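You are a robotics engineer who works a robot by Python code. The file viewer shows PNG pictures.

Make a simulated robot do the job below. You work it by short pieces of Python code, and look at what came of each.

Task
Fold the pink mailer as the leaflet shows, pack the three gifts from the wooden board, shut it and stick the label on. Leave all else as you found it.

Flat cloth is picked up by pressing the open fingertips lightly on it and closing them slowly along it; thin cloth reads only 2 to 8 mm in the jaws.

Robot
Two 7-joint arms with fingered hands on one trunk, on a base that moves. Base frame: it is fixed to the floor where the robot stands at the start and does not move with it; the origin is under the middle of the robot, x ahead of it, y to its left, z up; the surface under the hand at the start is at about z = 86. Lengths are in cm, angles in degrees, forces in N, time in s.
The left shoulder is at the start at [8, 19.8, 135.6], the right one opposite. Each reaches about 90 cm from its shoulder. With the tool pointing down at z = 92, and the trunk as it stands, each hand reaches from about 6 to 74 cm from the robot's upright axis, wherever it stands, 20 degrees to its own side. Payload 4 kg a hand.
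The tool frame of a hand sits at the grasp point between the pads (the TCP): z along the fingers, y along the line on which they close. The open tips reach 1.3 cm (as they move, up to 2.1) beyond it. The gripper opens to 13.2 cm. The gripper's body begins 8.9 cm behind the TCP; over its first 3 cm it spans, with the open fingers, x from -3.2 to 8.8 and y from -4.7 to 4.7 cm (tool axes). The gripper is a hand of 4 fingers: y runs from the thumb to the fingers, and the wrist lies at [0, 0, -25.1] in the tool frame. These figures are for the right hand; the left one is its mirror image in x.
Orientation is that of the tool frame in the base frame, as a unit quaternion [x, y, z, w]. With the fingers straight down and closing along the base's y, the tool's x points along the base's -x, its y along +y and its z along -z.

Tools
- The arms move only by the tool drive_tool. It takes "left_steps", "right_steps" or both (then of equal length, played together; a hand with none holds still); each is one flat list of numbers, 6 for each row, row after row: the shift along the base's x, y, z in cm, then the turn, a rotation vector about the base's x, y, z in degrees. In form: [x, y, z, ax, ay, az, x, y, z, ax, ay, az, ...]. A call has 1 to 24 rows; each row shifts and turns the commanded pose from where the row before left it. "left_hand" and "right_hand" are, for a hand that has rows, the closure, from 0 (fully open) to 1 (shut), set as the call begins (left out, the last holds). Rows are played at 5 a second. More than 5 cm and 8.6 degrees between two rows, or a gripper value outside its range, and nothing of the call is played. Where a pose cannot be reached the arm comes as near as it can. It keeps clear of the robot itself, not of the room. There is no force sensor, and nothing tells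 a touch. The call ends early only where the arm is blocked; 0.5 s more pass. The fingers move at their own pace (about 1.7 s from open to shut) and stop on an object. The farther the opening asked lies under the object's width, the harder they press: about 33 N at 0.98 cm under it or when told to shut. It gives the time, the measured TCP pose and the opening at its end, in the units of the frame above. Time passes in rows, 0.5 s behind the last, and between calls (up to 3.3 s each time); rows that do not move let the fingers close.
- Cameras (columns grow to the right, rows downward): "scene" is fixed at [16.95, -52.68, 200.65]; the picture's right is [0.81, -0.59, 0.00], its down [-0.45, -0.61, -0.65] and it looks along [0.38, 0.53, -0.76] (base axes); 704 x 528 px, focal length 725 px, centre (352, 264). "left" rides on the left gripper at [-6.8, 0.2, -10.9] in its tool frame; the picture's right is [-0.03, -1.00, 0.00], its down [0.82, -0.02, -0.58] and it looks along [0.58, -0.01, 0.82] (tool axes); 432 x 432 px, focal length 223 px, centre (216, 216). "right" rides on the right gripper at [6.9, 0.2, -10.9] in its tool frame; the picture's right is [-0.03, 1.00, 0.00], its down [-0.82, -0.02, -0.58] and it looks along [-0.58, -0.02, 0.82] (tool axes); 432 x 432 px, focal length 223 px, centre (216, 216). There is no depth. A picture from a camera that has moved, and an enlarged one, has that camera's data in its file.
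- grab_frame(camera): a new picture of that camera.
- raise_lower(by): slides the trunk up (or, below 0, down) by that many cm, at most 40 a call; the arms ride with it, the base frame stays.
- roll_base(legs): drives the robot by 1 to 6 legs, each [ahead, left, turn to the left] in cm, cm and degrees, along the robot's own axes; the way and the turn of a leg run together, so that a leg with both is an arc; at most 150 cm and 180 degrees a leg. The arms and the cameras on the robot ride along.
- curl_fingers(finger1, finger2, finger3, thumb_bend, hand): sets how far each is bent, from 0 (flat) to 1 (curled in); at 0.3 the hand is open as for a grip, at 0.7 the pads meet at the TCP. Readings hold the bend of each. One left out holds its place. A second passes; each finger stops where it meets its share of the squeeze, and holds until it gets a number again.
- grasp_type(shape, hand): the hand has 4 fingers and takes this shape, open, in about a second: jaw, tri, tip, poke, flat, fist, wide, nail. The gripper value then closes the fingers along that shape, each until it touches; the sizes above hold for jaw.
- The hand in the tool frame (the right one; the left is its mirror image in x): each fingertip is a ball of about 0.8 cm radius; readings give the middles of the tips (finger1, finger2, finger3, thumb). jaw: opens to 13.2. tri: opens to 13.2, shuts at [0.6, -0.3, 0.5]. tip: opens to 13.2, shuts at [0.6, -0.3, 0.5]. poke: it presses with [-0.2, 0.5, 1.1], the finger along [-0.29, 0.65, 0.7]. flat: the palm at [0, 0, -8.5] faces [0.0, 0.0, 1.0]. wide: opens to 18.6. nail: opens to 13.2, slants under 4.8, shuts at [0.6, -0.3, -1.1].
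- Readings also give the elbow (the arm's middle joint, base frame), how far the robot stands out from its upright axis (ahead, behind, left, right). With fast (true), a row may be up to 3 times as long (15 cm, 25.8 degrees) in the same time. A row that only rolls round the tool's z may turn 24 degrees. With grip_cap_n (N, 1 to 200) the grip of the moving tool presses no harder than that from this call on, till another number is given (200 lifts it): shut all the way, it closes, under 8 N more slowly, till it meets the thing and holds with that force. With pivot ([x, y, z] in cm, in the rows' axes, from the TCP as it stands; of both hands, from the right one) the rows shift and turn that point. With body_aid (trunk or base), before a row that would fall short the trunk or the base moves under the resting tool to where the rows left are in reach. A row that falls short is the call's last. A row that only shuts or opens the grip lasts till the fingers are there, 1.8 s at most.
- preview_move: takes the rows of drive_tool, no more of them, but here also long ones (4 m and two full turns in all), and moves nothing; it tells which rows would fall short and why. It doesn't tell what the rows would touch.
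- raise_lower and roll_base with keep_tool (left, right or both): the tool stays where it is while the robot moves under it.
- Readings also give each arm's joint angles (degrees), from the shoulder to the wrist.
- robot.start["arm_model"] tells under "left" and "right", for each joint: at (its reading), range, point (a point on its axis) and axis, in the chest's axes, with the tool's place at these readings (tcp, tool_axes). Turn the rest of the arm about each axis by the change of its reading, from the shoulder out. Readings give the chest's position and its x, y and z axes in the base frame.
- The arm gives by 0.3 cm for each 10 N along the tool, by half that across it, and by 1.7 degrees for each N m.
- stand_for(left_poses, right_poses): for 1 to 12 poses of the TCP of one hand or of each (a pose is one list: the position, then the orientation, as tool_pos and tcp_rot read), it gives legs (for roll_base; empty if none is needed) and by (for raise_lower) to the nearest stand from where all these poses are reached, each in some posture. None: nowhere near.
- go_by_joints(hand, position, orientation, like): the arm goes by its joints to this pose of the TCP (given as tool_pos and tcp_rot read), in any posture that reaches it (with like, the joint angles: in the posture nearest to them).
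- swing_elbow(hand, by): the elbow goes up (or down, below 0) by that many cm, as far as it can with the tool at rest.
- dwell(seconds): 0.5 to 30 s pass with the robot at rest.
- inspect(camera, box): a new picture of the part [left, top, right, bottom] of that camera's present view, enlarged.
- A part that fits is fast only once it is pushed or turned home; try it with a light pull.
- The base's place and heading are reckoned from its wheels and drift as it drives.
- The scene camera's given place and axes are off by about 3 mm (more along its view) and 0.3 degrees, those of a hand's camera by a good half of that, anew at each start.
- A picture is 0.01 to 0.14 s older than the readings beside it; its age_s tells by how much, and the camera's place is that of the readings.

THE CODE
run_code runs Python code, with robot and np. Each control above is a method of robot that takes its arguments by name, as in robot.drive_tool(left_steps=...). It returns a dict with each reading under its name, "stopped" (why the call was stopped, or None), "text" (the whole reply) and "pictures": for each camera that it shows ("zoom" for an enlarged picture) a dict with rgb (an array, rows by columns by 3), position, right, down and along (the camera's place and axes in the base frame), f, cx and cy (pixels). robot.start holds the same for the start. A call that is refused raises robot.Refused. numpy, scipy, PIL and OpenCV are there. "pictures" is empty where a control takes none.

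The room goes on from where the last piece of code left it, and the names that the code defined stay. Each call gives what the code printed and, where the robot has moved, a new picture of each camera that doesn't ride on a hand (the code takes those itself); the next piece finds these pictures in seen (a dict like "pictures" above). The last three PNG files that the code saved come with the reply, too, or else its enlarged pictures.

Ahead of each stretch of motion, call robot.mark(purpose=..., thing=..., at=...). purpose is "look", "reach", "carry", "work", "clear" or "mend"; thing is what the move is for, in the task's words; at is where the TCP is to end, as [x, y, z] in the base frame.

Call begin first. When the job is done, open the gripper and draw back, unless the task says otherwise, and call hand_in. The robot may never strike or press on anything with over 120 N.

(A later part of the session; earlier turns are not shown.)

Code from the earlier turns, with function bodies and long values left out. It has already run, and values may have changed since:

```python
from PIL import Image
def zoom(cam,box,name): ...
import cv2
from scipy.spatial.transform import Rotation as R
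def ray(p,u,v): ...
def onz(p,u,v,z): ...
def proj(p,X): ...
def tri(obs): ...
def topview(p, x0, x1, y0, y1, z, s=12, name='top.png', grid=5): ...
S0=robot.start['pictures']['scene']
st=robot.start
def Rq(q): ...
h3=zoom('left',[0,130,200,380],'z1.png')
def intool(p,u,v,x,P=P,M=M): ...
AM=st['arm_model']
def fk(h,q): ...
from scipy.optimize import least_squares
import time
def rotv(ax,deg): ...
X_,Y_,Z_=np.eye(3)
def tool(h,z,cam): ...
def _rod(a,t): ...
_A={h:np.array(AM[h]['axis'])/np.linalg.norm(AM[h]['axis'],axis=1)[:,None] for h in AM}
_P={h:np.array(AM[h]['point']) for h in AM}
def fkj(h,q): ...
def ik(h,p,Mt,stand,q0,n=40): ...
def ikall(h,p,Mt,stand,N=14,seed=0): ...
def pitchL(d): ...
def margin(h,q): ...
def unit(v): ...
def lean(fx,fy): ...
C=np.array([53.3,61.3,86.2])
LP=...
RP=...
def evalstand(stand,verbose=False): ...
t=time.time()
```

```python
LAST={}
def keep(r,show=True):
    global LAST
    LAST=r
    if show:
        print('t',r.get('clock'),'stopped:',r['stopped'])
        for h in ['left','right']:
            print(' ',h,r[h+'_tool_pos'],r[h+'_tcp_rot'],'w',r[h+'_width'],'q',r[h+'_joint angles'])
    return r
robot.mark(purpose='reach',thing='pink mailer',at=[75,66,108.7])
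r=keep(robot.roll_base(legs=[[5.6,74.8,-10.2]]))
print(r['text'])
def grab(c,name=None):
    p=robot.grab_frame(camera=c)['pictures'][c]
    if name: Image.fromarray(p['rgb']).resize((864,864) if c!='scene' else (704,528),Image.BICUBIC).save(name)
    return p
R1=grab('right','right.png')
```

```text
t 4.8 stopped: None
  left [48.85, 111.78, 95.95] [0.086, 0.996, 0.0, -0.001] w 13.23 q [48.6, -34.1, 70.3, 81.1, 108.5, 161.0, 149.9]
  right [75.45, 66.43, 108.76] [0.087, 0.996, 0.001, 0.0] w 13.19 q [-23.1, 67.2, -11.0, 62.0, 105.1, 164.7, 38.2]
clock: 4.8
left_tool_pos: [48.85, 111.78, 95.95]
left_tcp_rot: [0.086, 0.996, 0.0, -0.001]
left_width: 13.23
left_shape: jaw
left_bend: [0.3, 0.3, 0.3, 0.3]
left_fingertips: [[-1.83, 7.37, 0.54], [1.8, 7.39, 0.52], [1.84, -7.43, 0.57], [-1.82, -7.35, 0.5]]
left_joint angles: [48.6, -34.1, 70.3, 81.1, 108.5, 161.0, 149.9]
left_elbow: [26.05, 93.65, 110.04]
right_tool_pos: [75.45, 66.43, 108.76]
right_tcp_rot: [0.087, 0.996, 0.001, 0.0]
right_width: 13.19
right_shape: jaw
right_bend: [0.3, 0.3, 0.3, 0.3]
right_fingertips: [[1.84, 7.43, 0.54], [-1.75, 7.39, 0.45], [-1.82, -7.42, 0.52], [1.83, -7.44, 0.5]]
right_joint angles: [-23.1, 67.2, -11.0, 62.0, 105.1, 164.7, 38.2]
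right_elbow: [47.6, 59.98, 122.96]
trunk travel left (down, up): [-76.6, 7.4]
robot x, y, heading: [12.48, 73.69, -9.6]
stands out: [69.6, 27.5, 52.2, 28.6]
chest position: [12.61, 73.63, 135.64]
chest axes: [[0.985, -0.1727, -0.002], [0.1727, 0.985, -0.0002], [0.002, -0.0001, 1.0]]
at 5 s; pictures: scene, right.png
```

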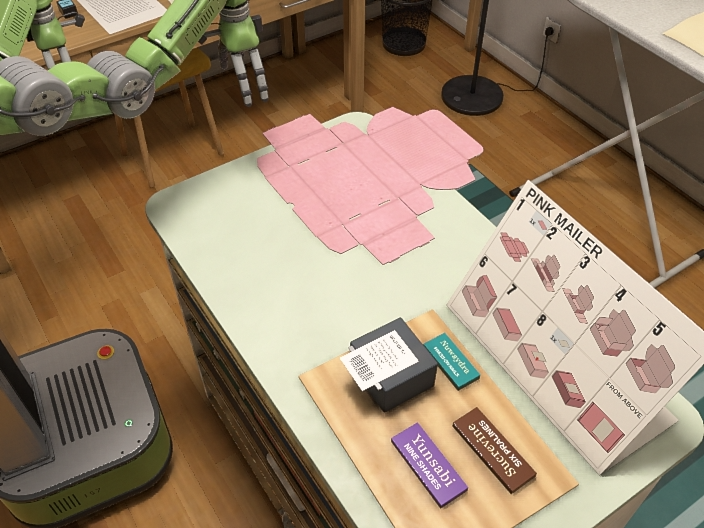

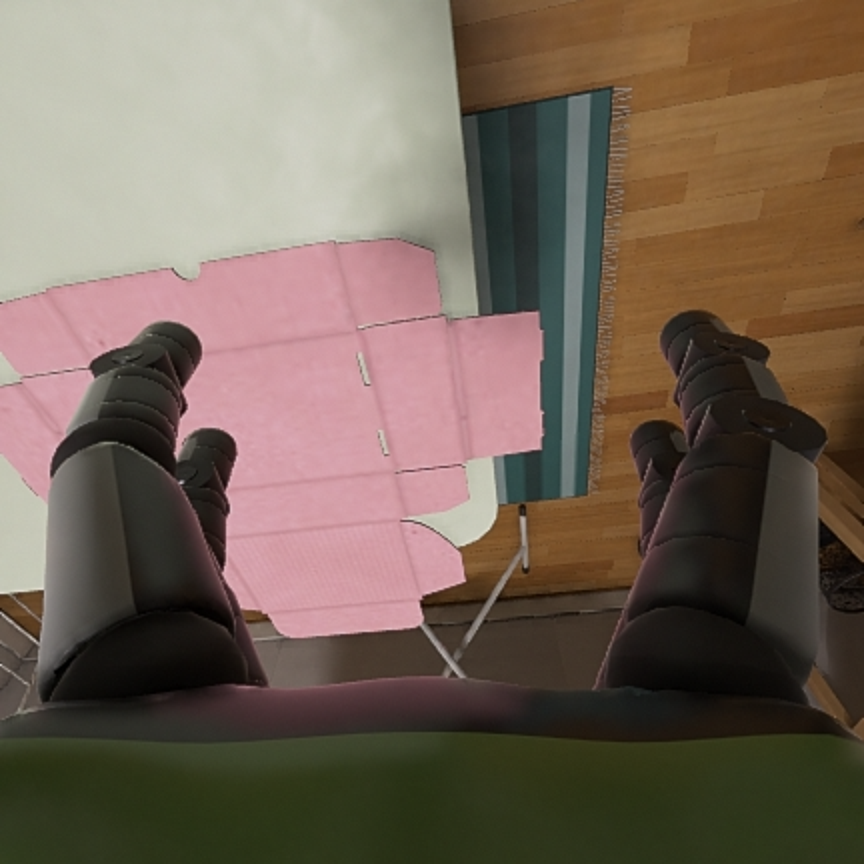

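```python
S1=seen['scene']
m1=zoom('scene',[250,95,490,275],'z1.png')
m2=zoom('right',[100,105,290,295],'z2.png')
topview(m1,70,126,18,78,86.3,s=18,name='top.png')
print(R1['position'],m2['position'])
```

```text
[ 68.73  67.81 119.73] [ 68.73  67.81 119.73]
at 5 s; pictures: z1.png, z2.png, top.png
```

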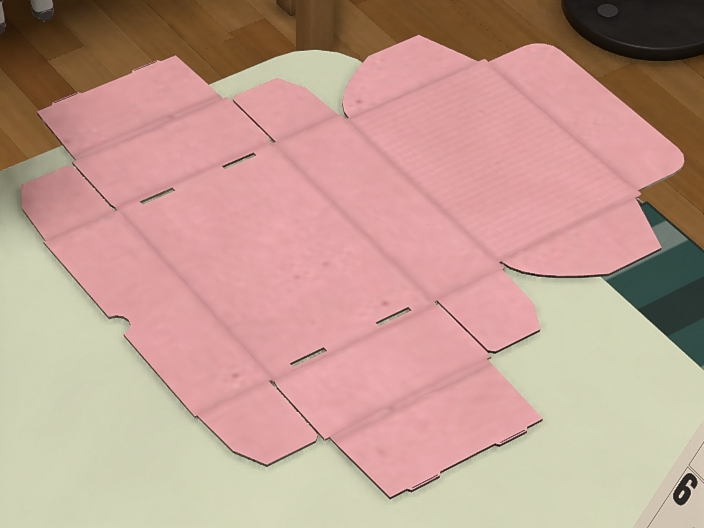

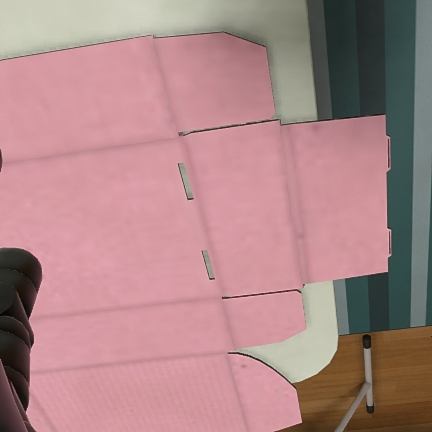

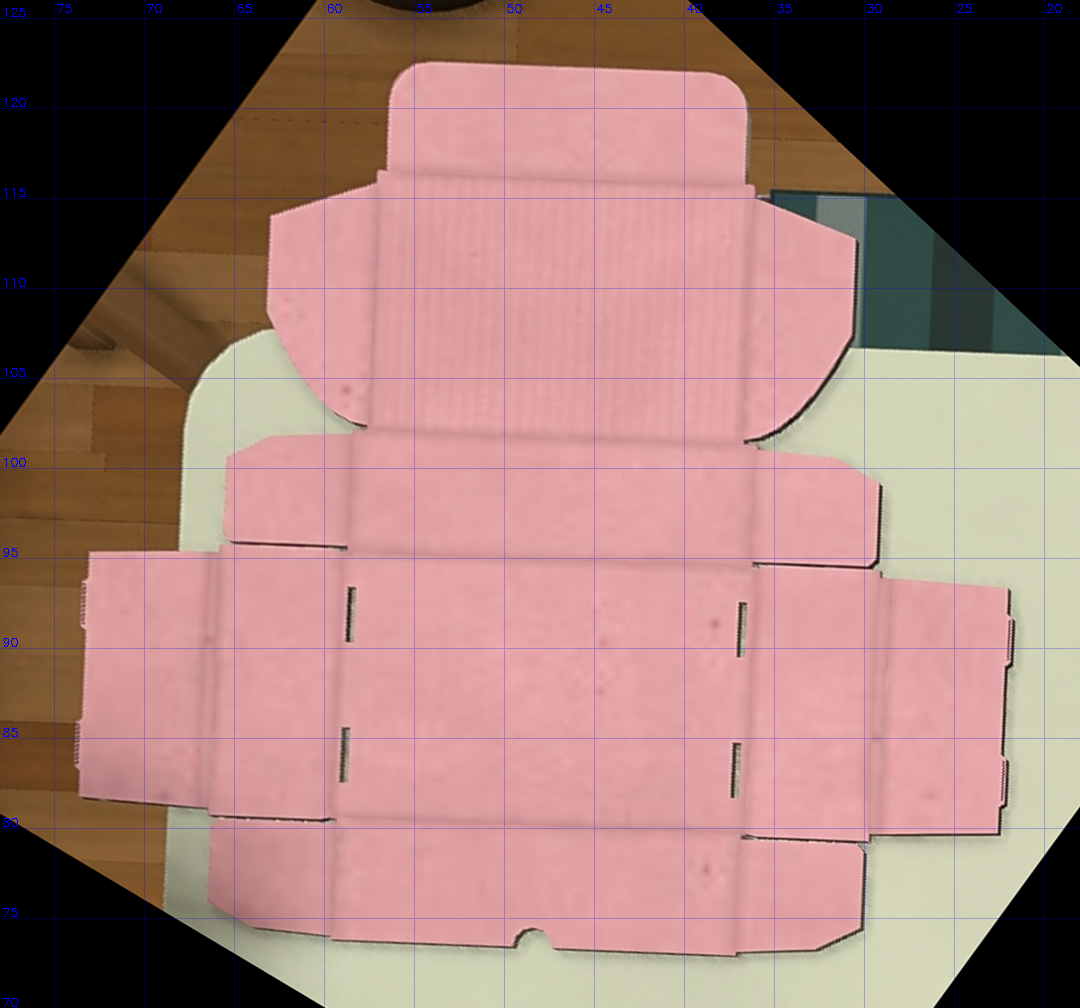

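```python
pairs=[((385,114),(37,112)),((387,271),(176,56)),((153,36),(44,241)),((225,32),(22,184)),((181,163),(140,203)),((190,199),(174,189)),((204,251),(222,167)),((212,279),(255,154)),((279,121),(73,164)),((301,423),(419,36))]
for a,b in pairs: print(tri([(m2,*a),(m1,*b)]), onz(m2,*a,86.3)-onz(m1,*b,86.3))
topview(R1,70,126,18,78,86.3,s=18,name='top.png')
f1=zoom('scene',[215,30,295,120],'z1.png')
P=np.array(LAST['right_tool_pos']);M=Rq(LAST['right_tcp_rot'])
im=f1['rgb'].copy()
for t in LAST['right_fingertips']:
    X=P+M@np.array(t);uv=proj(f1,X);rr=0.8*f1['f']/((X-f1['position'])@f1['along']);cv2.circle(im,tuple(int(a) for a in uv),int(rr),(255,0,0),1)
Image.fromarray(im).save('z1.png')
```

```text
(array([81.89, 73.42, 86.47]), [array([ 0.1, -3.5]), array([ 2.3, -1.4])]) [ 0.46 -0.13  0.  ]
(array([95.25, 72.67, 86.64]), [array([-0.4, -1.5]), array([ 0.8, -1.3])]) [ 0.37 -0.2   0.  ]
(array([74.12, 59.69, 86.29]), [array([-0.1, -3.8]), array([ 2.5, -1.1])]) [ 0.44 -0.07 -0.  ]
(array([74.73, 64.26, 88.47]), [array([-0.1,  2.7]), array([-1.7,  0.7])]) [-1.01 -2.45  0.  ]
(array([82.64, 58.91, 86.43]), [array([-0.3, -3.1]), array([ 2.2, -1.7])]) [ 0.47 -0.15  0.  ]
(array([85.68, 58.69, 86.43]), [array([-0.2, -1.8]), array([ 1.2, -1.1])]) [ 0.29 -0.14 -0.  ]
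(array([90.3 , 58.51, 86.6 ]), [array([-0.4, -2.3]), array([ 1.5, -1.7])]) [ 0.45 -0.31  0.  ]
(array([93.39, 58.35, 86.46]), [array([-0.2, -1.1]), array([ 0.7, -0.9])]) [ 0.25 -0.15  0.  ]
(array([81.01, 66.34, 86.19]), [array([-0.1, -4.1]), array([ 2.8, -1.8])]) [0.61 0.13 0.  ]
(array([113.77,  62.6 ,  86.59]), [array([-0.3, -0.7]), array([ 0.3, -0.8])]) [ 0.35 -0.26  0.  ]
at 5 s; pictures: top.png, z1.png
```

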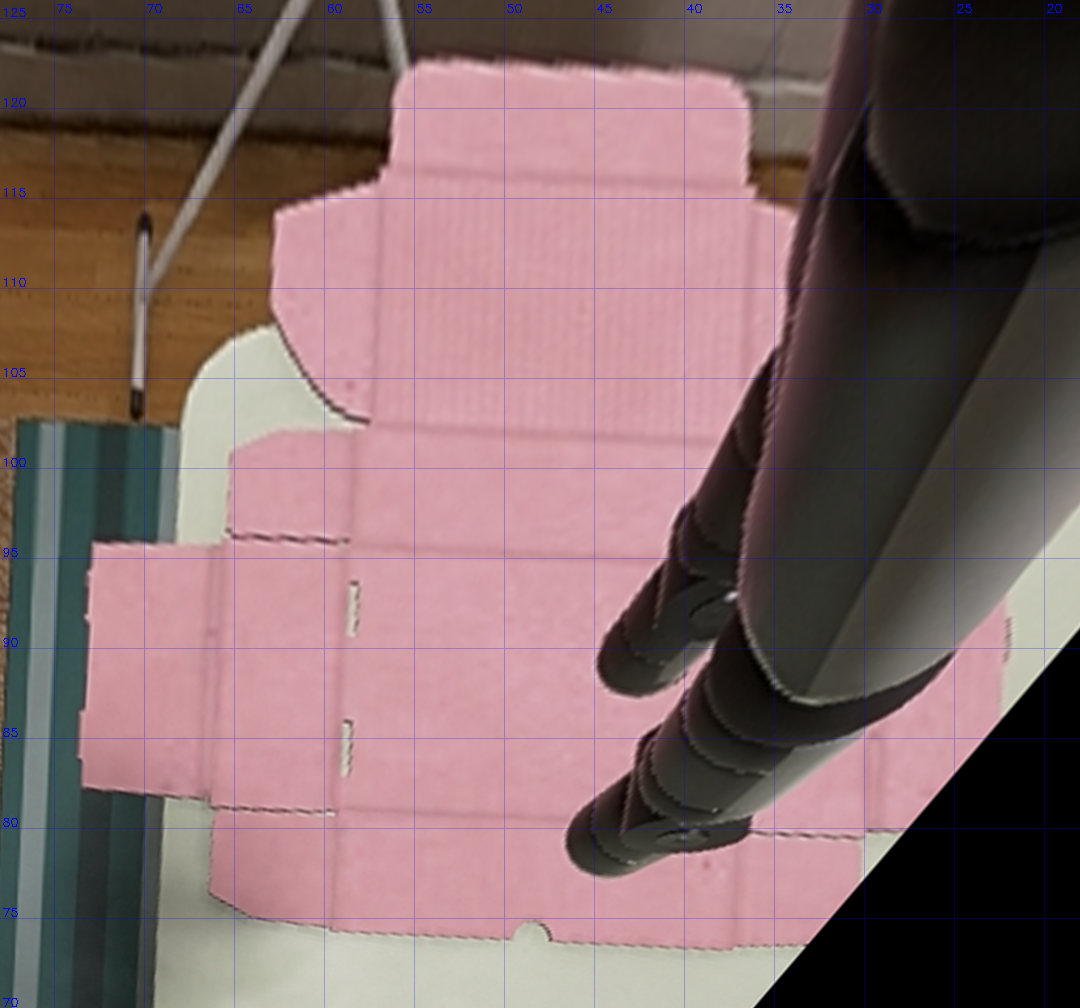

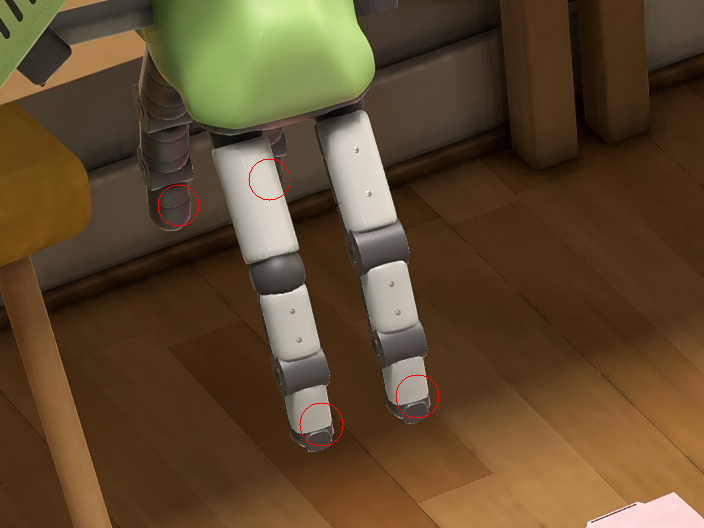

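```python
CMD={}
def meas(h,r=None):
    r=r or LAST
    return np.array(r[h+'_tool_pos'],float),Rq(r[h+'_tcp_rot'])
def sync(h=None):
    for k in ([h] if h else ['left','right']): CMD[k]=meas(k)
sync()
def tips(h,r=None):
    r=r or LAST
    P,M=meas(h,r);return P+np.array(r[h+'_fingertips'])@M.T
def rv(A,B): return np.degrees(R.from_matrix(B@A.T).as_rotvec())
def interp(a,b,s): return a[0]+(b[0]-a[0])*s, R.from_rotvec(np.radians(rv(a[1],b[1]))*s).as_matrix()@a[1]
def resample(start,wps,step=4.5,ang=8.0,n=None):
    pts=[start]+[(np.array(p,float),M) for p,M in wps]
    L=[max(np.linalg.norm(b[0]-a[0])/step,np.linalg.norm(rv(a[1],b[1]))/ang,1e-6) for a,b in zip(pts,pts[1:])]
    cs=np.r_[0,np.cumsum(L)]
    n=n or max(1,int(np.ceil(cs[-1]-1e-6)))
    out=[]
    for k in range(1,n+1):
        s=cs[-1]*k/n;i=min(np.searchsorted(cs,s-1e-9)-1,len(L)-1);i=max(i,0)
        out.append(interp(pts[i],pts[i+1],(s-cs[i])/L[i]))
    return out
def rows(start,ps):
    o=[];a=start
    for b in ps:
        o+=list(b[0]-a[0])+list(rv(a[1],b[1]));a=b
    return [float(round(x,4)) for x in o]
def pad(paths):
    n=max(len(p) for p in paths.values())
    return {h:p+[p[-1]]*(n-len(p)) for h,p in paths.items()},n
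def preview(**paths):
    paths,n=pad(paths)
    for i in range(0,1):
        kw={h+'_steps':rows(CMD[h],p if n<=24 else [p[int(round(j))] for j in np.linspace(0,n-1,24)]) for h,p in paths.items()}
        print(robot.preview_move(**kw)['text'])
def play(left=None,right=None,lh=None,rh=None,show=True,**kw0):
    paths={h:p for h,p in dict(left=left,right=right).items() if p}
    paths,n=pad(paths)
    k=int(np.ceil(n/24));sz=int(np.ceil(n/k))
    for i in range(0,n,sz):
        kw=dict(kw0)
        for h,p in paths.items():
            kw[h+'_steps']=rows(CMD[h],p[i:i+sz])
        if i==0:
            if lh is not None: kw['left_hand']=float(lh)
            if rh is not None: kw['right_hand']=float(rh)
        r=keep(robot.drive_tool(**kw),False)
        for h,p in paths.items(): CMD[h]=p[i:i+sz][-1]
        if r['stopped']:
            print('STOPPED',r['stopped']);print(r['text']);break
    if show: status()
    return r
def status():
    print('t',LAST['clock'],'stopped',LAST['stopped'])
    for h in ['left','right']:
        P,M=meas(h)
        print(' ',h,P,'dev',P-CMD[h][0],'rot dev',rv(CMD[h][1],M),'w',LAST[h+'_width'],'q',np.round(LAST[h+'_joint angles']).astype(int))
def quat(M): return [float(x) for x in R.from_matrix(M).as_quat()]
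def stand_now():
    s=LAST['robot x, y, heading'];return (s[0],s[1],s[2],LAST['chest position'][2])
def simpath(h,ps,stand=None,q=None,verbose=True):
    stand=stand or stand_now();q=np.array(LAST[h+'_joint angles']) if q is None else np.array(q,float)
    Q=[];E=[];EL=[]
    for p,M in ps:
        q,e,pp=ik(h,p,M,stand,q,25);Q.append(q);E.append(e);EL.append(pp[3])
    Q=np.array(Q)
    if verbose: print(h,'max err %.2f at %d'%(max(E),np.argmax(E)),'qmin',np.round(Q.min(0)).astype(int),'qmax',np.round(Q.max(0)).astype(int),'end',np.round(q).astype(int),'elbow minz %.0f'%np.array(EL)[:,2].min())
    return Q
topview(S1,40,80,30,80,86.15,s=18,name='top.png')
e1=zoom('scene',[135,140,295,330],'z1.png')
topview(e1,40,80,30,80,86.15,s=18,name='top.png')
stA=(12.48,73.69,-9.6,135.6)
Mh=tool('right',rotv(Z_,-2.3)@lean(45,0),rotv(Z_,-2.3)@-X_)
print([np.round(q).astype(int) for q in ikall('right',[86.5,44.8,104],Mh,stA)])
stA2=(12.48,73.69,-9.6,127)
print(np.round(evalstand(stA2,True),1))
```

```text
[array([ -1,  26,  27,  60, 161,  81,  61]), array([ -1,  30,  17,  68,  28, -83, -72])]
left back0 0.0 [  14   37   -4   41  110 -109 -161] elbow [ 45.7   93.53 101.49]
left back1 0.0 [  12   10   14   79  108 -122 -127] elbow [36.74 92.59 96.75]
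left front0 0.0 [  32  -45    6  116  122 -137 -146] elbow [ 5.63 84.71 99.63]
left front1 0.0 [  17  -40   16  127  112 -128 -126] elbow [ 9.1  90.   97.46]
left ear 0.0 [  21  -17   23  104  120 -142 -112] elbow [24.09 92.05 94.69]
left side0 0.0 [  41  -25   26   93  109 -132  -54] elbow [20.8  90.25 95.09]
left sidetop 0.0 [ -16  -37   65  110   67 -145    3] elbow [ 24.29  91.61 100.42]
left sidein 0.0 [ -31  -30   60   93   48 -145    4] elbow [25.94 89.94 99.79]
right grab 0.0 [ -1  30  12  62  26 -70 -81] elbow [ 39.1   49.61 102.47]
right hold 0.0 [-26 -36  25 127  13 -86 -50] elbow [ 7.62 50.31 96.29]
right hold2 0.0 [  -8  -27   50   99   67 -136  -32] elbow [19.27 52.92 98.01]
[0. 0. 0. 0. 0. 0. 0. 0. 0. 0. 0.]
at 5 s; pictures: z1.png, top.png
```

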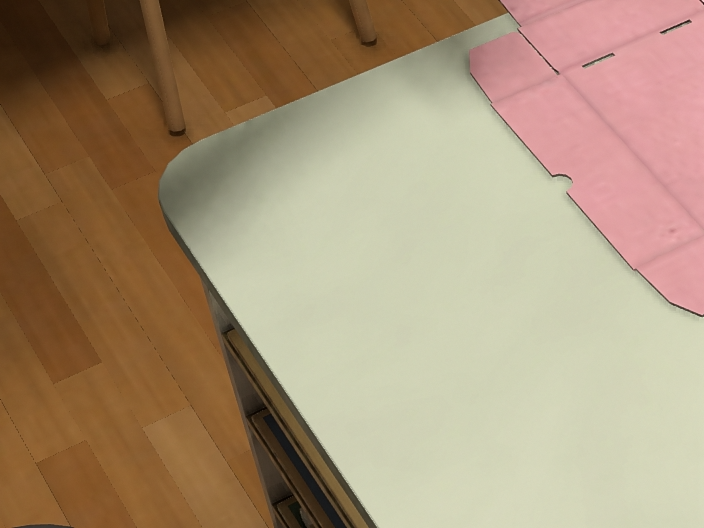

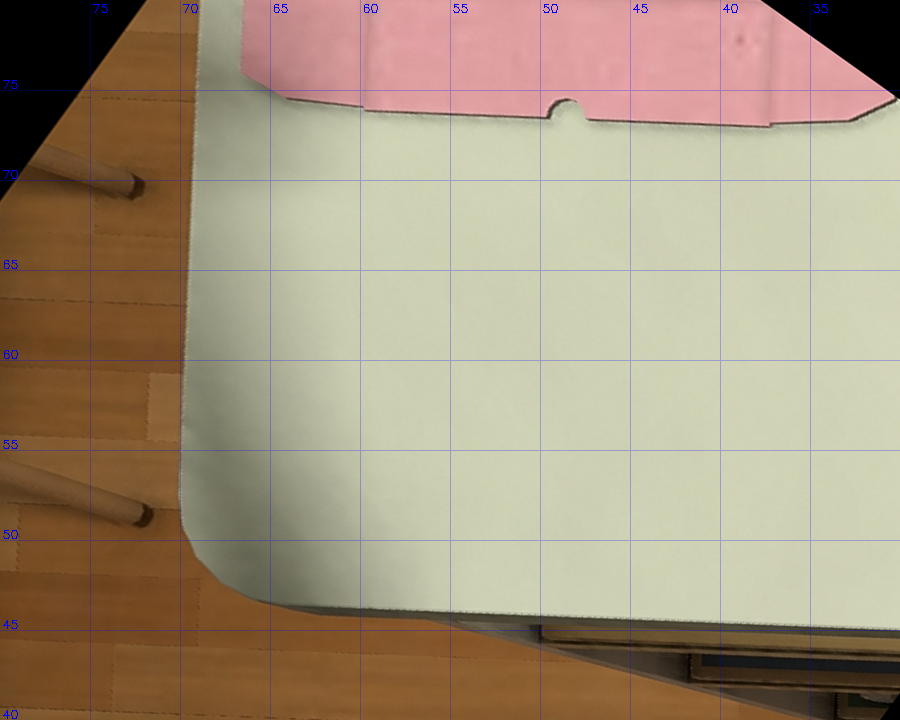

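```python
RT=rotv(Z_,-2.3);OT=np.array([47.1,70.15,86.15])
def Tw(p): return OT+RT@np.array(p,float)
def wT(p): return RT.T@(np.array(p,float)-OT)
def pitchLt(d): return RT@rotv(X_,d)@tool('left',[0,-1,0],[0,0,1])
def jpath(h,q1,stand=None):
    stand=stand or stand_now();Rc=rotv(Z_,stand[2]);ch=np.array([stand[0]+.15,stand[1],stand[3]])
    q0=np.array(LAST[h+'_joint angles'])
    for s in np.linspace(0,1,9):
        a,b,_,_=fkj(h,q0+(np.array(q1)-q0)*s);print(np.round(Rc@a+ch),np.round(Rc@b[:,2],1))
pL=Tw([24,24,7.5]);ML=pitchLt(15)
sol=ikall('left',pL,ML,stA);print(pL,[np.round(q).astype(int) for q in sol])
qL=[q for q in sol if q[5]<0][0]
jpath('left',qL)
qR=[-1,30,17,68,28,-83,-72]
jpath('right',qR)
```

```text
[72.04 93.17 93.65] []
Traceback (most recent call last):
  File "code17", line 13, in <module>
    qL=[q for q in sol if q[5]<0][0]
       ~~~~~~~~~~~~~~~~~~~~~~~~~~^^^
IndexError: list index out of range
at 5 s; pictures: none, as the robot has not moved
```

```python
for p in [[20,20,7.5],[18,22,10],[16,24,10]]:
    pL=Tw(p)
    sol=ikall('left',pL,ML,stA);print(pL,[np.round(q).astype(int) for q in sol])
qL=[q for q in sol if q[5]<0][0]
jpath('left',qL)
qR=[-1,30,17,68,28,-83,-72]
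jpath('right',qR)
for z in [127,125,123]:
  for p in [[26.4,2,-4],[26.4,8,-4],[26.4,14,-4]]:
    q,e,_=ik('left',Tw(p),ML,(12.48,73.69,-9.6,z),qL);print(z,p,round(e,2),np.round(q))
```

```text
[67.89 89.33 93.65] [array([  35,   24,   27,   23,  123, -144,   32])]
[65.97 91.41 96.15] [array([  38,   17,   47,    9,  126, -149,   34])]
[64.05 93.49 96.15] [array([  42,   15,   51,    5,  128, -155,   36])]
[ 49. 112.  96.] [ 0.  0. -1.]
[ 48. 126.  96.] [-0.1  0.5 -0.9]
[ 55. 136. 101.] [ 0.   0.8 -0.6]
[ 67. 138. 107.] [ 0.4  0.9 -0.2]
[ 79. 132. 111.] [0.8 0.6 0.1]
[ 85. 120. 112.] [1.  0.1 0.2]
[ 84. 106. 109.] [ 0.9 -0.5  0.1]
[ 76.  96. 103.] [ 0.5 -0.9 -0. ]
[64. 93. 96.] [-0.  -1.  -0.3]
[ 75.  67. 109.] [ 0.  0. -1.]
[ 81.  51. 112.] [ 0.2 -0.5 -0.8]
[ 85.  40. 121.] [ 0.4 -0.8 -0.4]
[ 88.  37. 133.] [ 0.6 -0.8  0.1]
[ 91.  42. 140.] [ 0.7 -0.5  0.5]
[ 94.  49. 139.] [ 0.9 -0.1  0.5]
[ 96.  54. 130.] [1.  0.2 0.2]
[ 94.  52. 116.] [ 0.9  0.2 -0.3]
[ 86.  44. 104.] [ 0.7 -0.  -0.7]
127 [26.4, 2, -4] 0.0 [  13.   38.    9.   18.  108. -108.    8.]
127 [26.4, 8, -4] 0.02 [  20.   53.  -12.   19.  108. -114.    6.]
127 [26.4, 14, -4] 1.65 [  26.   58.  -14.   15.  108. -120.    5.]
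125 [26.4, 2, -4] 0.0 [  13.   30.   20.   20.  109. -110.   14.]
125 [26.4, 8, -4] 0.0 [  20.   37.   13.   19.  111. -118.   15.]
125 [26.4, 14, -4] 0.15 [  26.   54.  -11.   20.  111. -123.   12.]
123 [26.4, 2, -4] 0.0 [  13.   25.   27.   21.  110. -112.   19.]
123 [26.4, 8, -4] 0.0 [  20.   30.   22.   20.  113. -120.   20.]
123 [26.4, 14, -4] 0.0 [  26.   41.   10.   18.  114. -127.   20.]
at 5 s; pictures: none, as the robot has not moved
```

```python
robot.mark(purpose='reach',thing='pink mailer',at=[86.5,44.7,88.6])
try:
    r=keep(robot.go_by_joints(hand='right',position=[85.5,44.8,105],orientation=quat(Mh),like=qR))
except robot.Refused as e: print('refused',e)
pL=Tw([14,24,11]);qL=ik('left',pL,ML,stA,qL)[0];print(qL)
robot.mark(purpose='reach',thing='back wall of the pink mailer',at=[float(x) for x in pL])
try:
    r=keep(robot.go_by_joints(hand='left',position=[float(x) for x in pL],orientation=quat(ML),like=[float(x) for x in qL]))
except robot.Refused as e: print('refused',e)
print(LAST['text'])
```

```text
t 10.7 stopped: None
  left [48.97, 111.83, 95.82] [0.086, 0.996, -0.001, -0.001] w 13.23 q [48.7, -33.9, 70.2, 81.0, 108.6, 161.0, 149.9]
  right [85.46, 44.75, 104.87] [0.018, 0.924, -0.009, 0.382] w 13.2 q [-1.8, 34.0, 5.8, 79.5, 30.2, -88.6, -69.3]
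[  42.88    7.56   60.91    3.95  133.47 -160.86   42.21]
t 18.1 stopped: None
  left [62.05, 93.67, 97.17] [0.571, 0.55, -0.44, 0.422] w 13.23 q [43.7, 7.1, 61.9, 3.6, 134.8, -162.4, 43.5]
  right [85.46, 44.8, 104.88] [0.018, 0.924, -0.009, 0.382] w 13.2 q [-1.8, 37.6, -1.8, 84.2, 30.6, -89.5, -68.9]
clock: 18.1
left_tool_pos: [62.05, 93.67, 97.17]
left_tcp_rot: [0.571, 0.55, -0.44, 0.422]
left_width: 13.23
left_shape: jaw
left_bend: [0.3, 0.3, 0.3, 0.3]
left_fingertips: [[-1.83, 7.37, 0.54], [1.8, 7.39, 0.52], [1.84, -7.43, 0.57], [-1.82, -7.35, 0.5]]
left_joint angles: [43.7, 7.1, 61.9, 3.6, 134.8, -162.4, 43.5]
left_elbow: [39.32, 102.15, 116.45]
right_tool_pos: [85.46, 44.8, 104.88]
right_tcp_rot: [0.018, 0.924, -0.009, 0.382]
right_width: 13.2
right_shape: jaw
right_bend: [0.3, 0.3, 0.3, 0.3]
right_fingertips: [[1.84, 7.43, 0.54], [-1.75, 7.39, 0.45], [-1.82, -7.42, 0.52], [1.83, -7.44, 0.5]]
right_joint angles: [-1.8, 37.6, -1.8, 84.2, 30.6, -89.5, -68.9]
right_elbow: [39.42, 49.65, 110.82]
trunk travel left (down, up): [-76.6, 7.4]
robot x, y, heading: [12.48, 73.7, -9.6]
stands out: [80.9, 27.5, 57.8, 27.5]
chest position: [12.81, 73.68, 135.52]
chest axes: [[0.985, -0.1727, -0.0028], [0.1727, 0.985, -0.0009], [0.0029, 0.0004, 1.0]]
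at 18 s; pictures: scene
```

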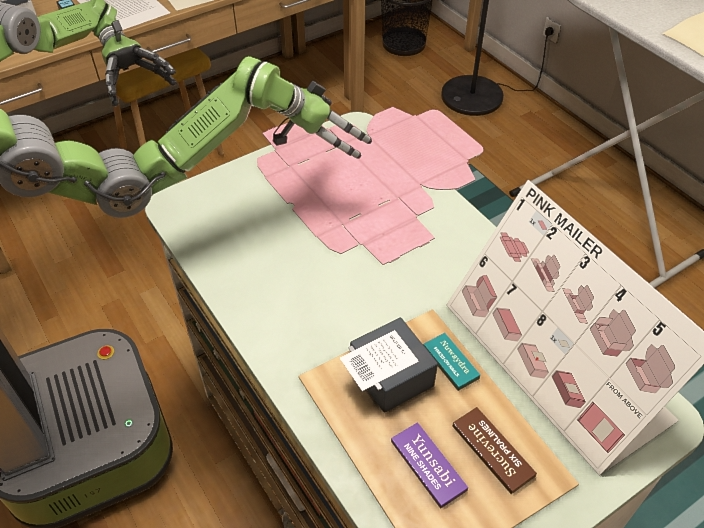

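```python
sync()
g1=zoom('scene',[235,50,385,170],'z1.png')
L2=grab('left','left.png');R2=grab('right','right.png')
P,M=meas('right')
for n,(u,v) in dict().items(): pass
print(g1['f'],g1['cx'],g1['cy'])
for t in [[6.9,.2,-10.9],[0,0,-8.9],[0,0,-13.8],[0,0,-25.1],[-6,0,-14]]: print(t,proj(g1,P+M@np.array(t)))
```

```text
3191.5 536.8 941.6
[6.9, 0.2, -10.9] [257.31 389.02]
[0, 0, -8.9] [375.49 280.56]
[0, 0, -13.8] [304.96 243.77]
[0, 0, -25.1] [126.3  150.57]
[-6, 0, -14] [380.97 127.89]
at 18 s; pictures: z1.png, left.png, right.png
```

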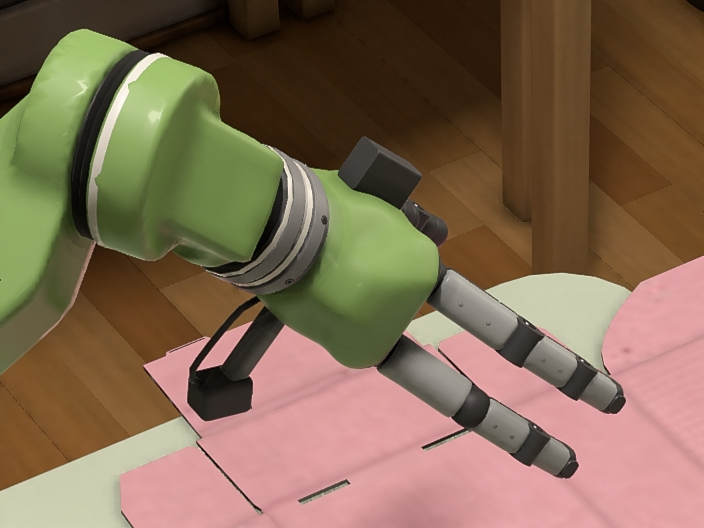

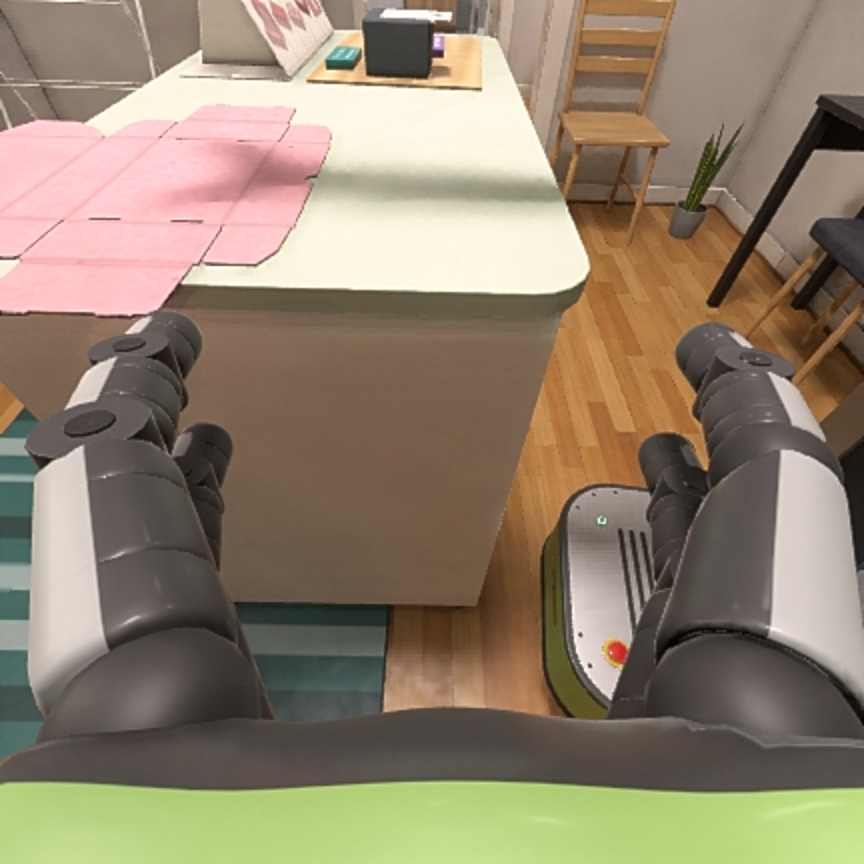

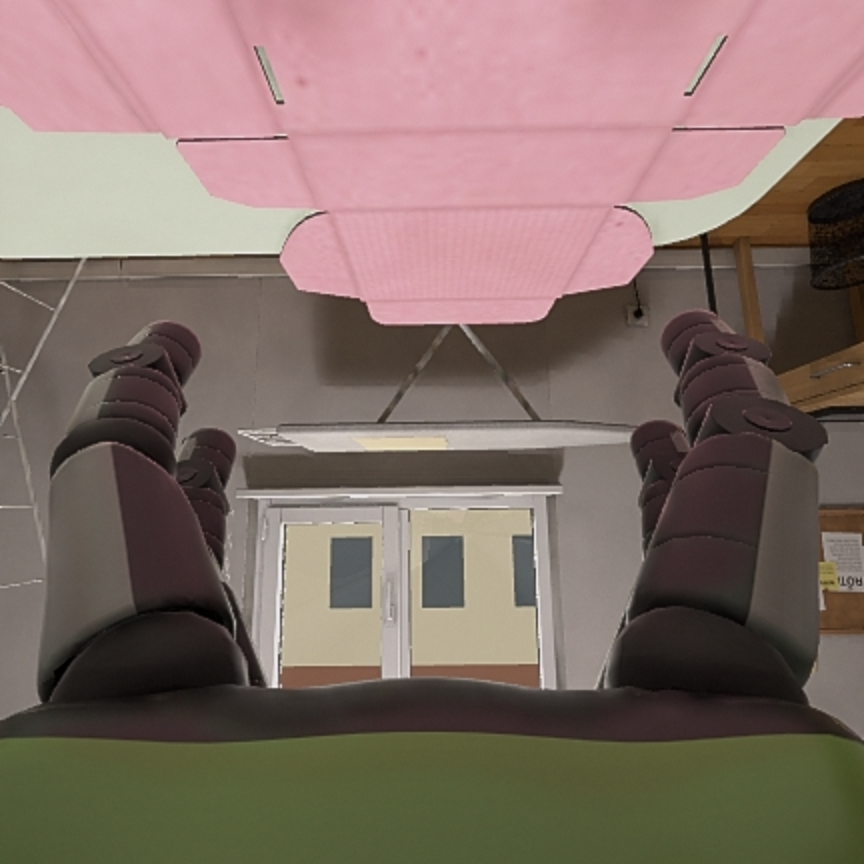

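```python
A=7.45;B=11.25;BS=11.4;HF=6.7;HB=6.75;LD=14.35;LW=10.43;HO=6.95;ST=0.6;HI=6.6
def hinge(p,ax,deg):
    Rm=rotv(ax,deg);T=np.eye(4);T[:3,:3]=Rm;p=np.array(p,float);T[:3,3]=p-Rm@p;return T
def panels(c,yaw,a):
    # c: world centre of floor (mid plane), a: dict of angles
    g=lambda k:a.get(k,0)
    T0=np.eye(4);T0[:3,:3]=rotv(Z_,yaw);T0[:3,3]=c
    out={}
    def add(n,T,pts): out[n]=np.array([[p[0],p[1],0,1] for p in pts])@T.T[:,:3]
    add('base',T0,[(-A,-BS),(A,-BS),(A,BS),(-A,BS)])
    Tf=T0@hinge([-A,0,0],Y_,g('f'));Tb=T0@hinge([A,0,0],-Y_,g('b'))
    add('f',Tf,[(-A,-B),(-A-HF,-B),(-A-HF,-1.1),(-A-HF+.8,-.75),(-A-HF+1.05,0),(-A-HF+.8,.75),(-A-HF,1.1),(-A-HF,B),(-A,B)])
    add('b',Tb,[(A,-B),(A+HB,-B),(A+HB,B),(A,B)])
    u1=A+HB;u2=u1+LD
    Tl=Tb@hinge([u1,0,0],-Y_,g('lid'));add('lid',Tl,[(u1,-LW),(u2,-LW),(u2,LW),(u1,LW)])
    Tt=Tl@hinge([u2,0,0],-Y_,g('t'));add('t',Tt,[(u2,-10),(u2+4,-10),(u2+5.5,-9.4),(u2+6.15,-7.9),(u2+6.15,7.9),(u2+5.5,9.4),(u2+4,10),(u2,10)])
    for s,k in [(1,'L'),(-1,'R')]:
        add('ef'+k,Tf@hinge([0,s*B,0],s*X_,g('ef'+k)),[(-A-.2,s*B),(-A-6.5,s*B),(-A-6.25,s*15.7),(-A-5,s*18.2),(-A-.2,s*18.2)])
        add('eb'+k,Tb@hinge([0,s*B,0],s*X_,g('eb'+k)),[(A+.2,s*B),(A+6.5,s*B),(A+6.25,s*15.7),(A+5,s*18.2),(A+.2,s*18.2)])
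        To=T0@hinge([0,s*BS,0],s*X_,g('o'+k));v1=BS+HO;v2=v1+ST;v3=v2+HI
        add('o'+k,To,[(-A,s*BS),(A,s*BS),(A,s*v1),(-A,s*v1)])
        Ts=To@hinge([0,s*v1,0],s*X_,g('s'+k));add('s'+k,Ts,[(-7.15,s*v1),(7.15,s*v1),(7.15,s*v2),(-7.15,s*v2)])
        Ti=Ts@hinge([0,s*v2,0],s*X_,g('i'+k))
        add('i'+k,Ti,[(-7.15,s*v2),(7.15,s*v2),(6.85,s*v3),(5.25,s*v3),(5.1,s*(v3+.3)),(2.7,s*(v3+.3)),(2.55,s*v3),(-2.55,s*v3),(-2.7,s*(v3+.3)),(-5.1,s*(v3+.3)),(-5.25,s*v3),(-6.85,s*v3)])
        add('d'+k,Tl@hinge([0,s*LW,0],s*X_,g('d'+k)),[(u1+.1,s*LW),(u1+.4,s*11.6),(u1+1.4,s*13),(u1+3.3,s*14.6),(u1+6.2,s*16.3),(u1+11.7,s*16.3),(u2-.6,s*LW)])
        for su in (1,-1): add('slot%s%d'%(k,su),T0,[(su*2.4,s*10.65),(su*5.4,s*10.65),(su*5.4,s*11.05),(su*2.4,s*11.05)])
    return out
SOFF=np.array([0.4,-0.15,0.])   # robot frame minus scene frame
def isscene(p): return np.linalg.norm(np.array(p['position'])-S0['position'])<.01
def draw(p,polys,name,col=(0,0,255),sc=None,pts=None):
    sc=sc or (1.5 if isscene(p) else 2)
    im=cv2.resize(p['rgb'],None,fx=sc,fy=sc,interpolation=cv2.INTER_CUBIC)
    off=SOFF if isscene(p) else 0
    for P_ in (polys.values() if isinstance(polys,dict) else polys):
        P_=np.array(P_)-off
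        for a,b in zip(P_,np.roll(P_,-1,0)):
            S=a+(b-a)*np.linspace(0,1,12)[:,None]
            ok=((S-p['position'])@p['along'])>1.5
            uv=proj(p,S[ok])*sc-.5 if ok.sum()>1 else []
            if len(uv): cv2.polylines(im,[np.round(np.clip(uv,-5000,5000)*8).astype(np.int32)],False,col,1,cv2.LINE_AA,3)
    for X in (pts if pts is not None else []):
        X=np.array(X)-off;uv=proj(p,X)*sc;rr=0.8*sc*p['f']/((X-p['position'])@p['along']);cv2.circle(im,tuple(int(a) for a in uv),int(abs(rr)),(255,255,0),1)
    Image.fromarray(im).save(name)
C0=np.array([87.95,47.65,86.3])
pm=panels(C0,-2.3,{})
draw(R2,pm,'right.png');draw(L2,list(pm.values())+[[Tw([0,0,0]),Tw([60,0,0]),Tw([60,-110,0]),Tw([0,-110,0])]],'left.png');draw(m1,pm,'z1.png')
# slot ends: left far slot
print(tri([(R2,689/2,95/2),(m2,212,279)]),tri([(R2,722/2,36/2),(m2,204,251)]))
print(tri([(R2,783/2,128/2),(m2,301,292)]))
print(tri([(L2,157/2,314/2),(m2,385,114)]),tri([(L2,258/2,263/2),(m2,267,46)]))
```

```text
(array([93.76, 58.26, 86.39]), [array([ 0.8, -1.9]), array([-0.1,  2. ])]) (array([90.92, 58.34, 86.26]), [array([ 0.9, -2. ]), array([-0. ,  1.7])])
(array([97.04, 65.33, 85.82]), [array([ 0.6, -1. ]), array([-0.1,  1.2])])
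(array([82.09, 73.4 , 85.96]), [array([-1.9, -0.3]), array([-1.5, -3.2])]) (array([76.05, 66.38, 86.17]), [array([-1.9, -0.1]), array([-2. , -4.7])])
at 18 s; pictures: right.png, left.png, z1.png
```

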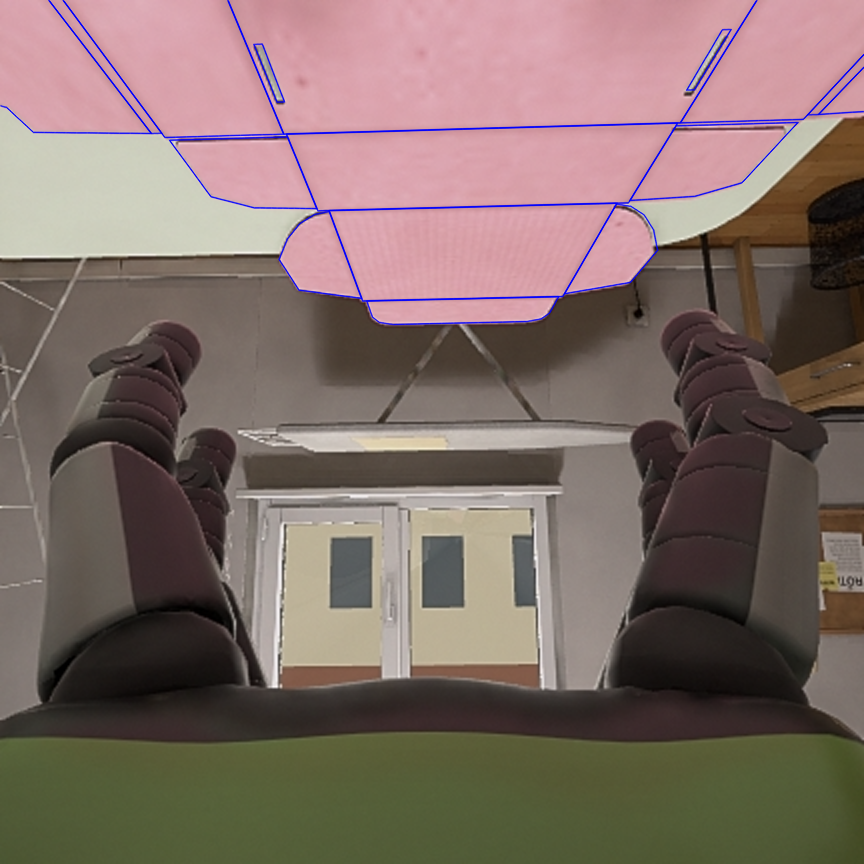

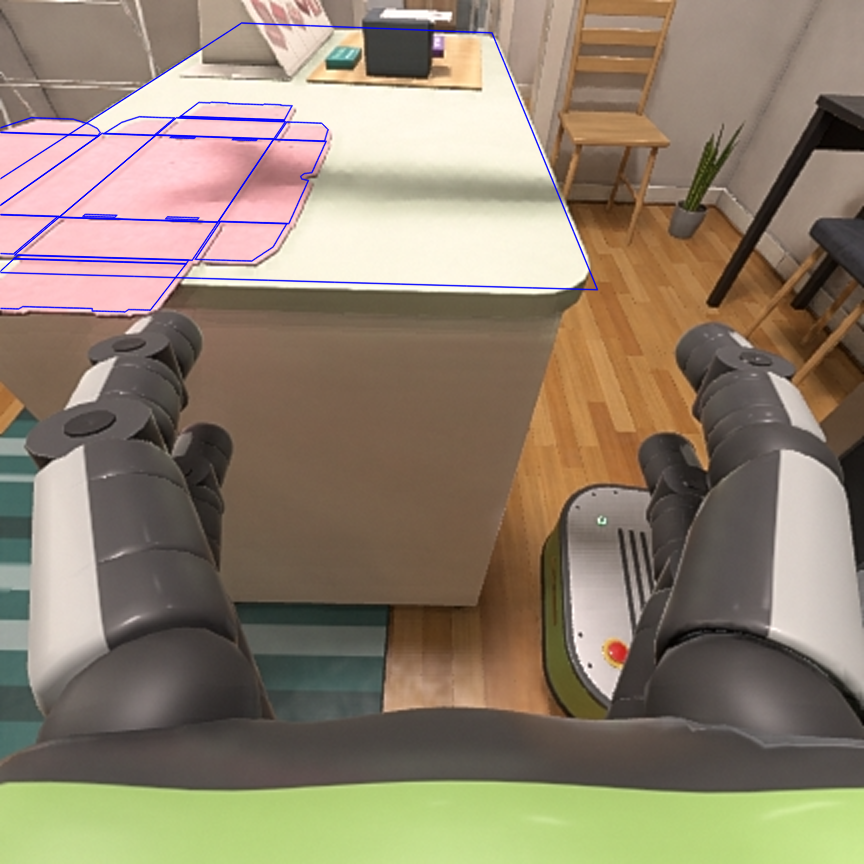

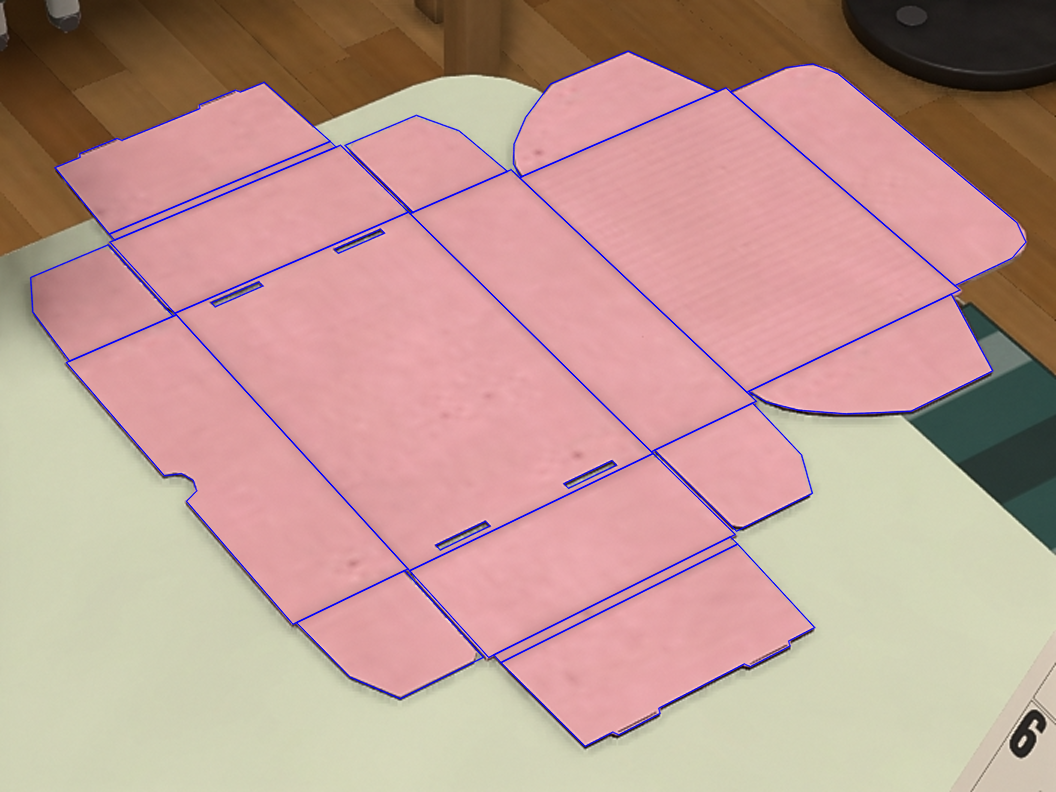

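```python
robot.mark(purpose='reach',thing='pink mailer',at=[89,44.6,88.6])
r=keep(robot.raise_lower(by=-10));sync()
Mh=tool('right',RT@lean(45,0),RT@-X_)
tipc=C0+RT@np.array([0.5,-3,0]);tipc[2]=86.3+0.8+0.5
pR=tipc-Mh@np.array([1.8,0,1.1])
path=resample(CMD['right'],[(pR+[-.5,0,1.5],Mh)],step=1.5)+[(pR,Mh)]*2
print(pR,len(path))
play(right=path,rh=0.66)
print(LAST['right_fingertips'],tips('right'),LAST['right_bend'])
```

```text
t 19.9 stopped: None
  left [62.01, 93.54, 87.2] [0.572, 0.549, -0.44, 0.421] w 13.23 q [43.6, 7.2, 61.8, 3.4, 134.3, -161.9, 42.8]
  right [85.47, 44.85, 95.12] [0.018, 0.924, -0.009, 0.383] w 13.2 q [-1.8, 37.5, -2.0, 84.4, 30.5, -89.4, -69.0]
[88.82 44.61 89.65] 6
t 21.5 stopped None
  left [62.03 93.54 87.16] dev [ 0.02  0.   -0.04] rot dev [0.05 0.05 0.07] w 13.23 q [  44    7   62    4  134 -162   43]
  right [88.82 44.56 89.58] dev [-0.   -0.05 -0.07] rot dev [-0.16  0.08 -0.  ] w 5.22 q [ -2  43  -7  71  25 -73 -76]
[[1.85, 3.17, 0.54], [-1.85, 3.2, 0.59], [-1.74, -3.14, 0.58], [1.85, -3.66, 0.59]] [[88.02 47.76 87.88]
 [90.67 47.69 90.46]
 [90.33 41.36 90.41]
 [87.78 40.93 87.87]] [0.55, 0.55, 0.55, 0.53]
at 21 s; pictures: scene
```

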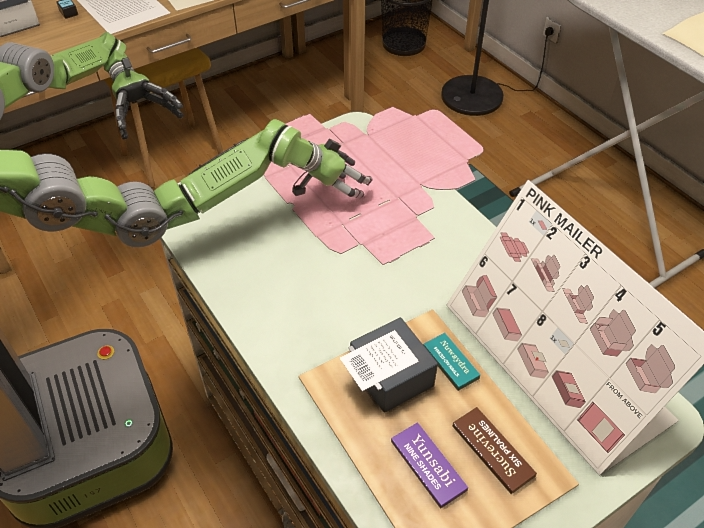

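```python
P,M=CMD['right']
play(right=[(P+[.2,0,-.7],M),(P+[.3,0,-1.1],M)])
print(LAST['right_fingertips'],tips('right'),LAST['right_bend'])
g1=zoom('scene',[280,120,400,215],'z1.png')
```

```text
t 22.4 stopped None
  left [61.99 93.56 87.18] dev [-0.02  0.02 -0.02] rot dev [-0.11 -0.01  0.11] w 13.23 q [  44    7   62    4  134 -162   43]
  right [89.13 44.58 88.97] dev [ 0.01 -0.03  0.42] rot dev [-0.06 -0.18  0.04] w 4.54 q [ -2  44  -8  69  24 -71 -77]
[[1.83, 2.87, 0.5], [-1.81, 2.9, 0.52], [-1.81, -3.01, 0.54], [1.9, -3.07, 0.51]] [[88.31 47.48 87.32]
 [90.89 47.41 89.88]
 [90.67 41.51 89.88]
 [88.03 41.55 87.27]] [0.57, 0.57, 0.57, 0.56]
at 22 s; pictures: scene, z1.png
```

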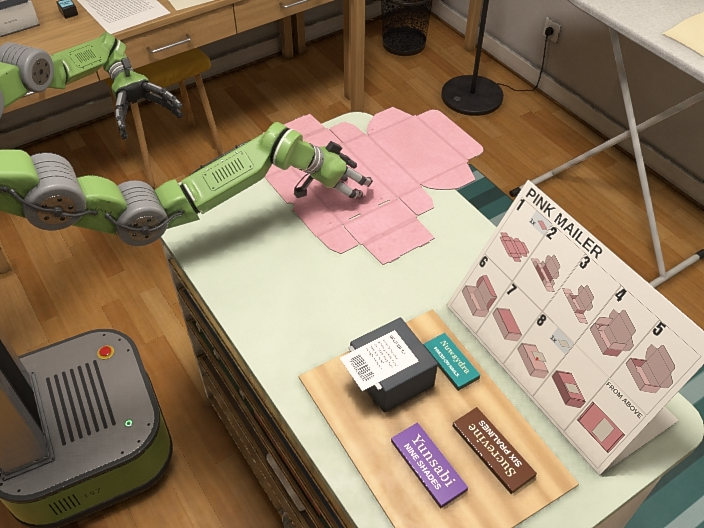

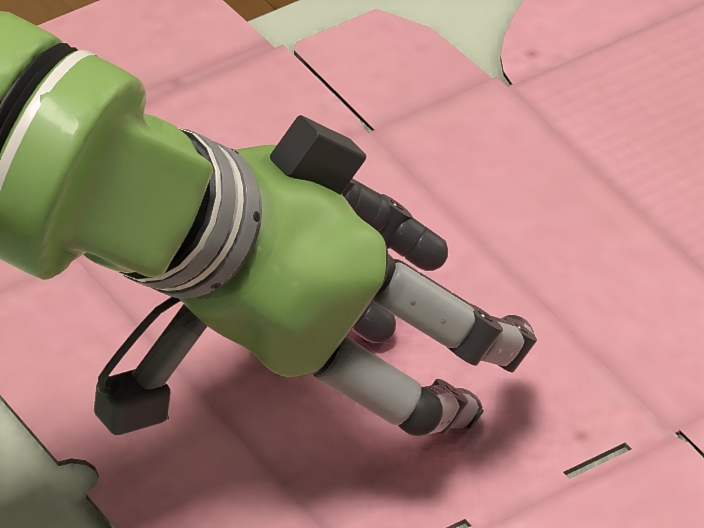

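```python
P,M=CMD['right']
D=RT@np.array([-35.72,12.54,0]);Pstart=P+[0,0,.15]
robot.mark(purpose='carry',thing='pink mailer',at=[float(x) for x in Pstart+D])
play(right=[(Pstart+D*s,M) for s in [0.015,0.045,0.09,0.14,0.17]])
g1=zoom('scene',[200,95,490,300],'z1.png')
draw(g1,panels(C0+D*.17,-2.3,{}),'z1.png')
```

```text
t 23.9 stopped None
  left [62.03 93.55 87.16] dev [ 0.02  0.01 -0.04] rot dev [-0.11  0.02 -0.11] w 13.23 q [  44    7   62    4  134 -162   43]
  right [83.16 46.99 88.93] dev [0.02 0.   0.23] rot dev [ 0.13 -0.44 -0.13] w 4.46 q [ -4  30  -3  87  26 -81 -70]
at 24 s; pictures: scene, z1.png
```

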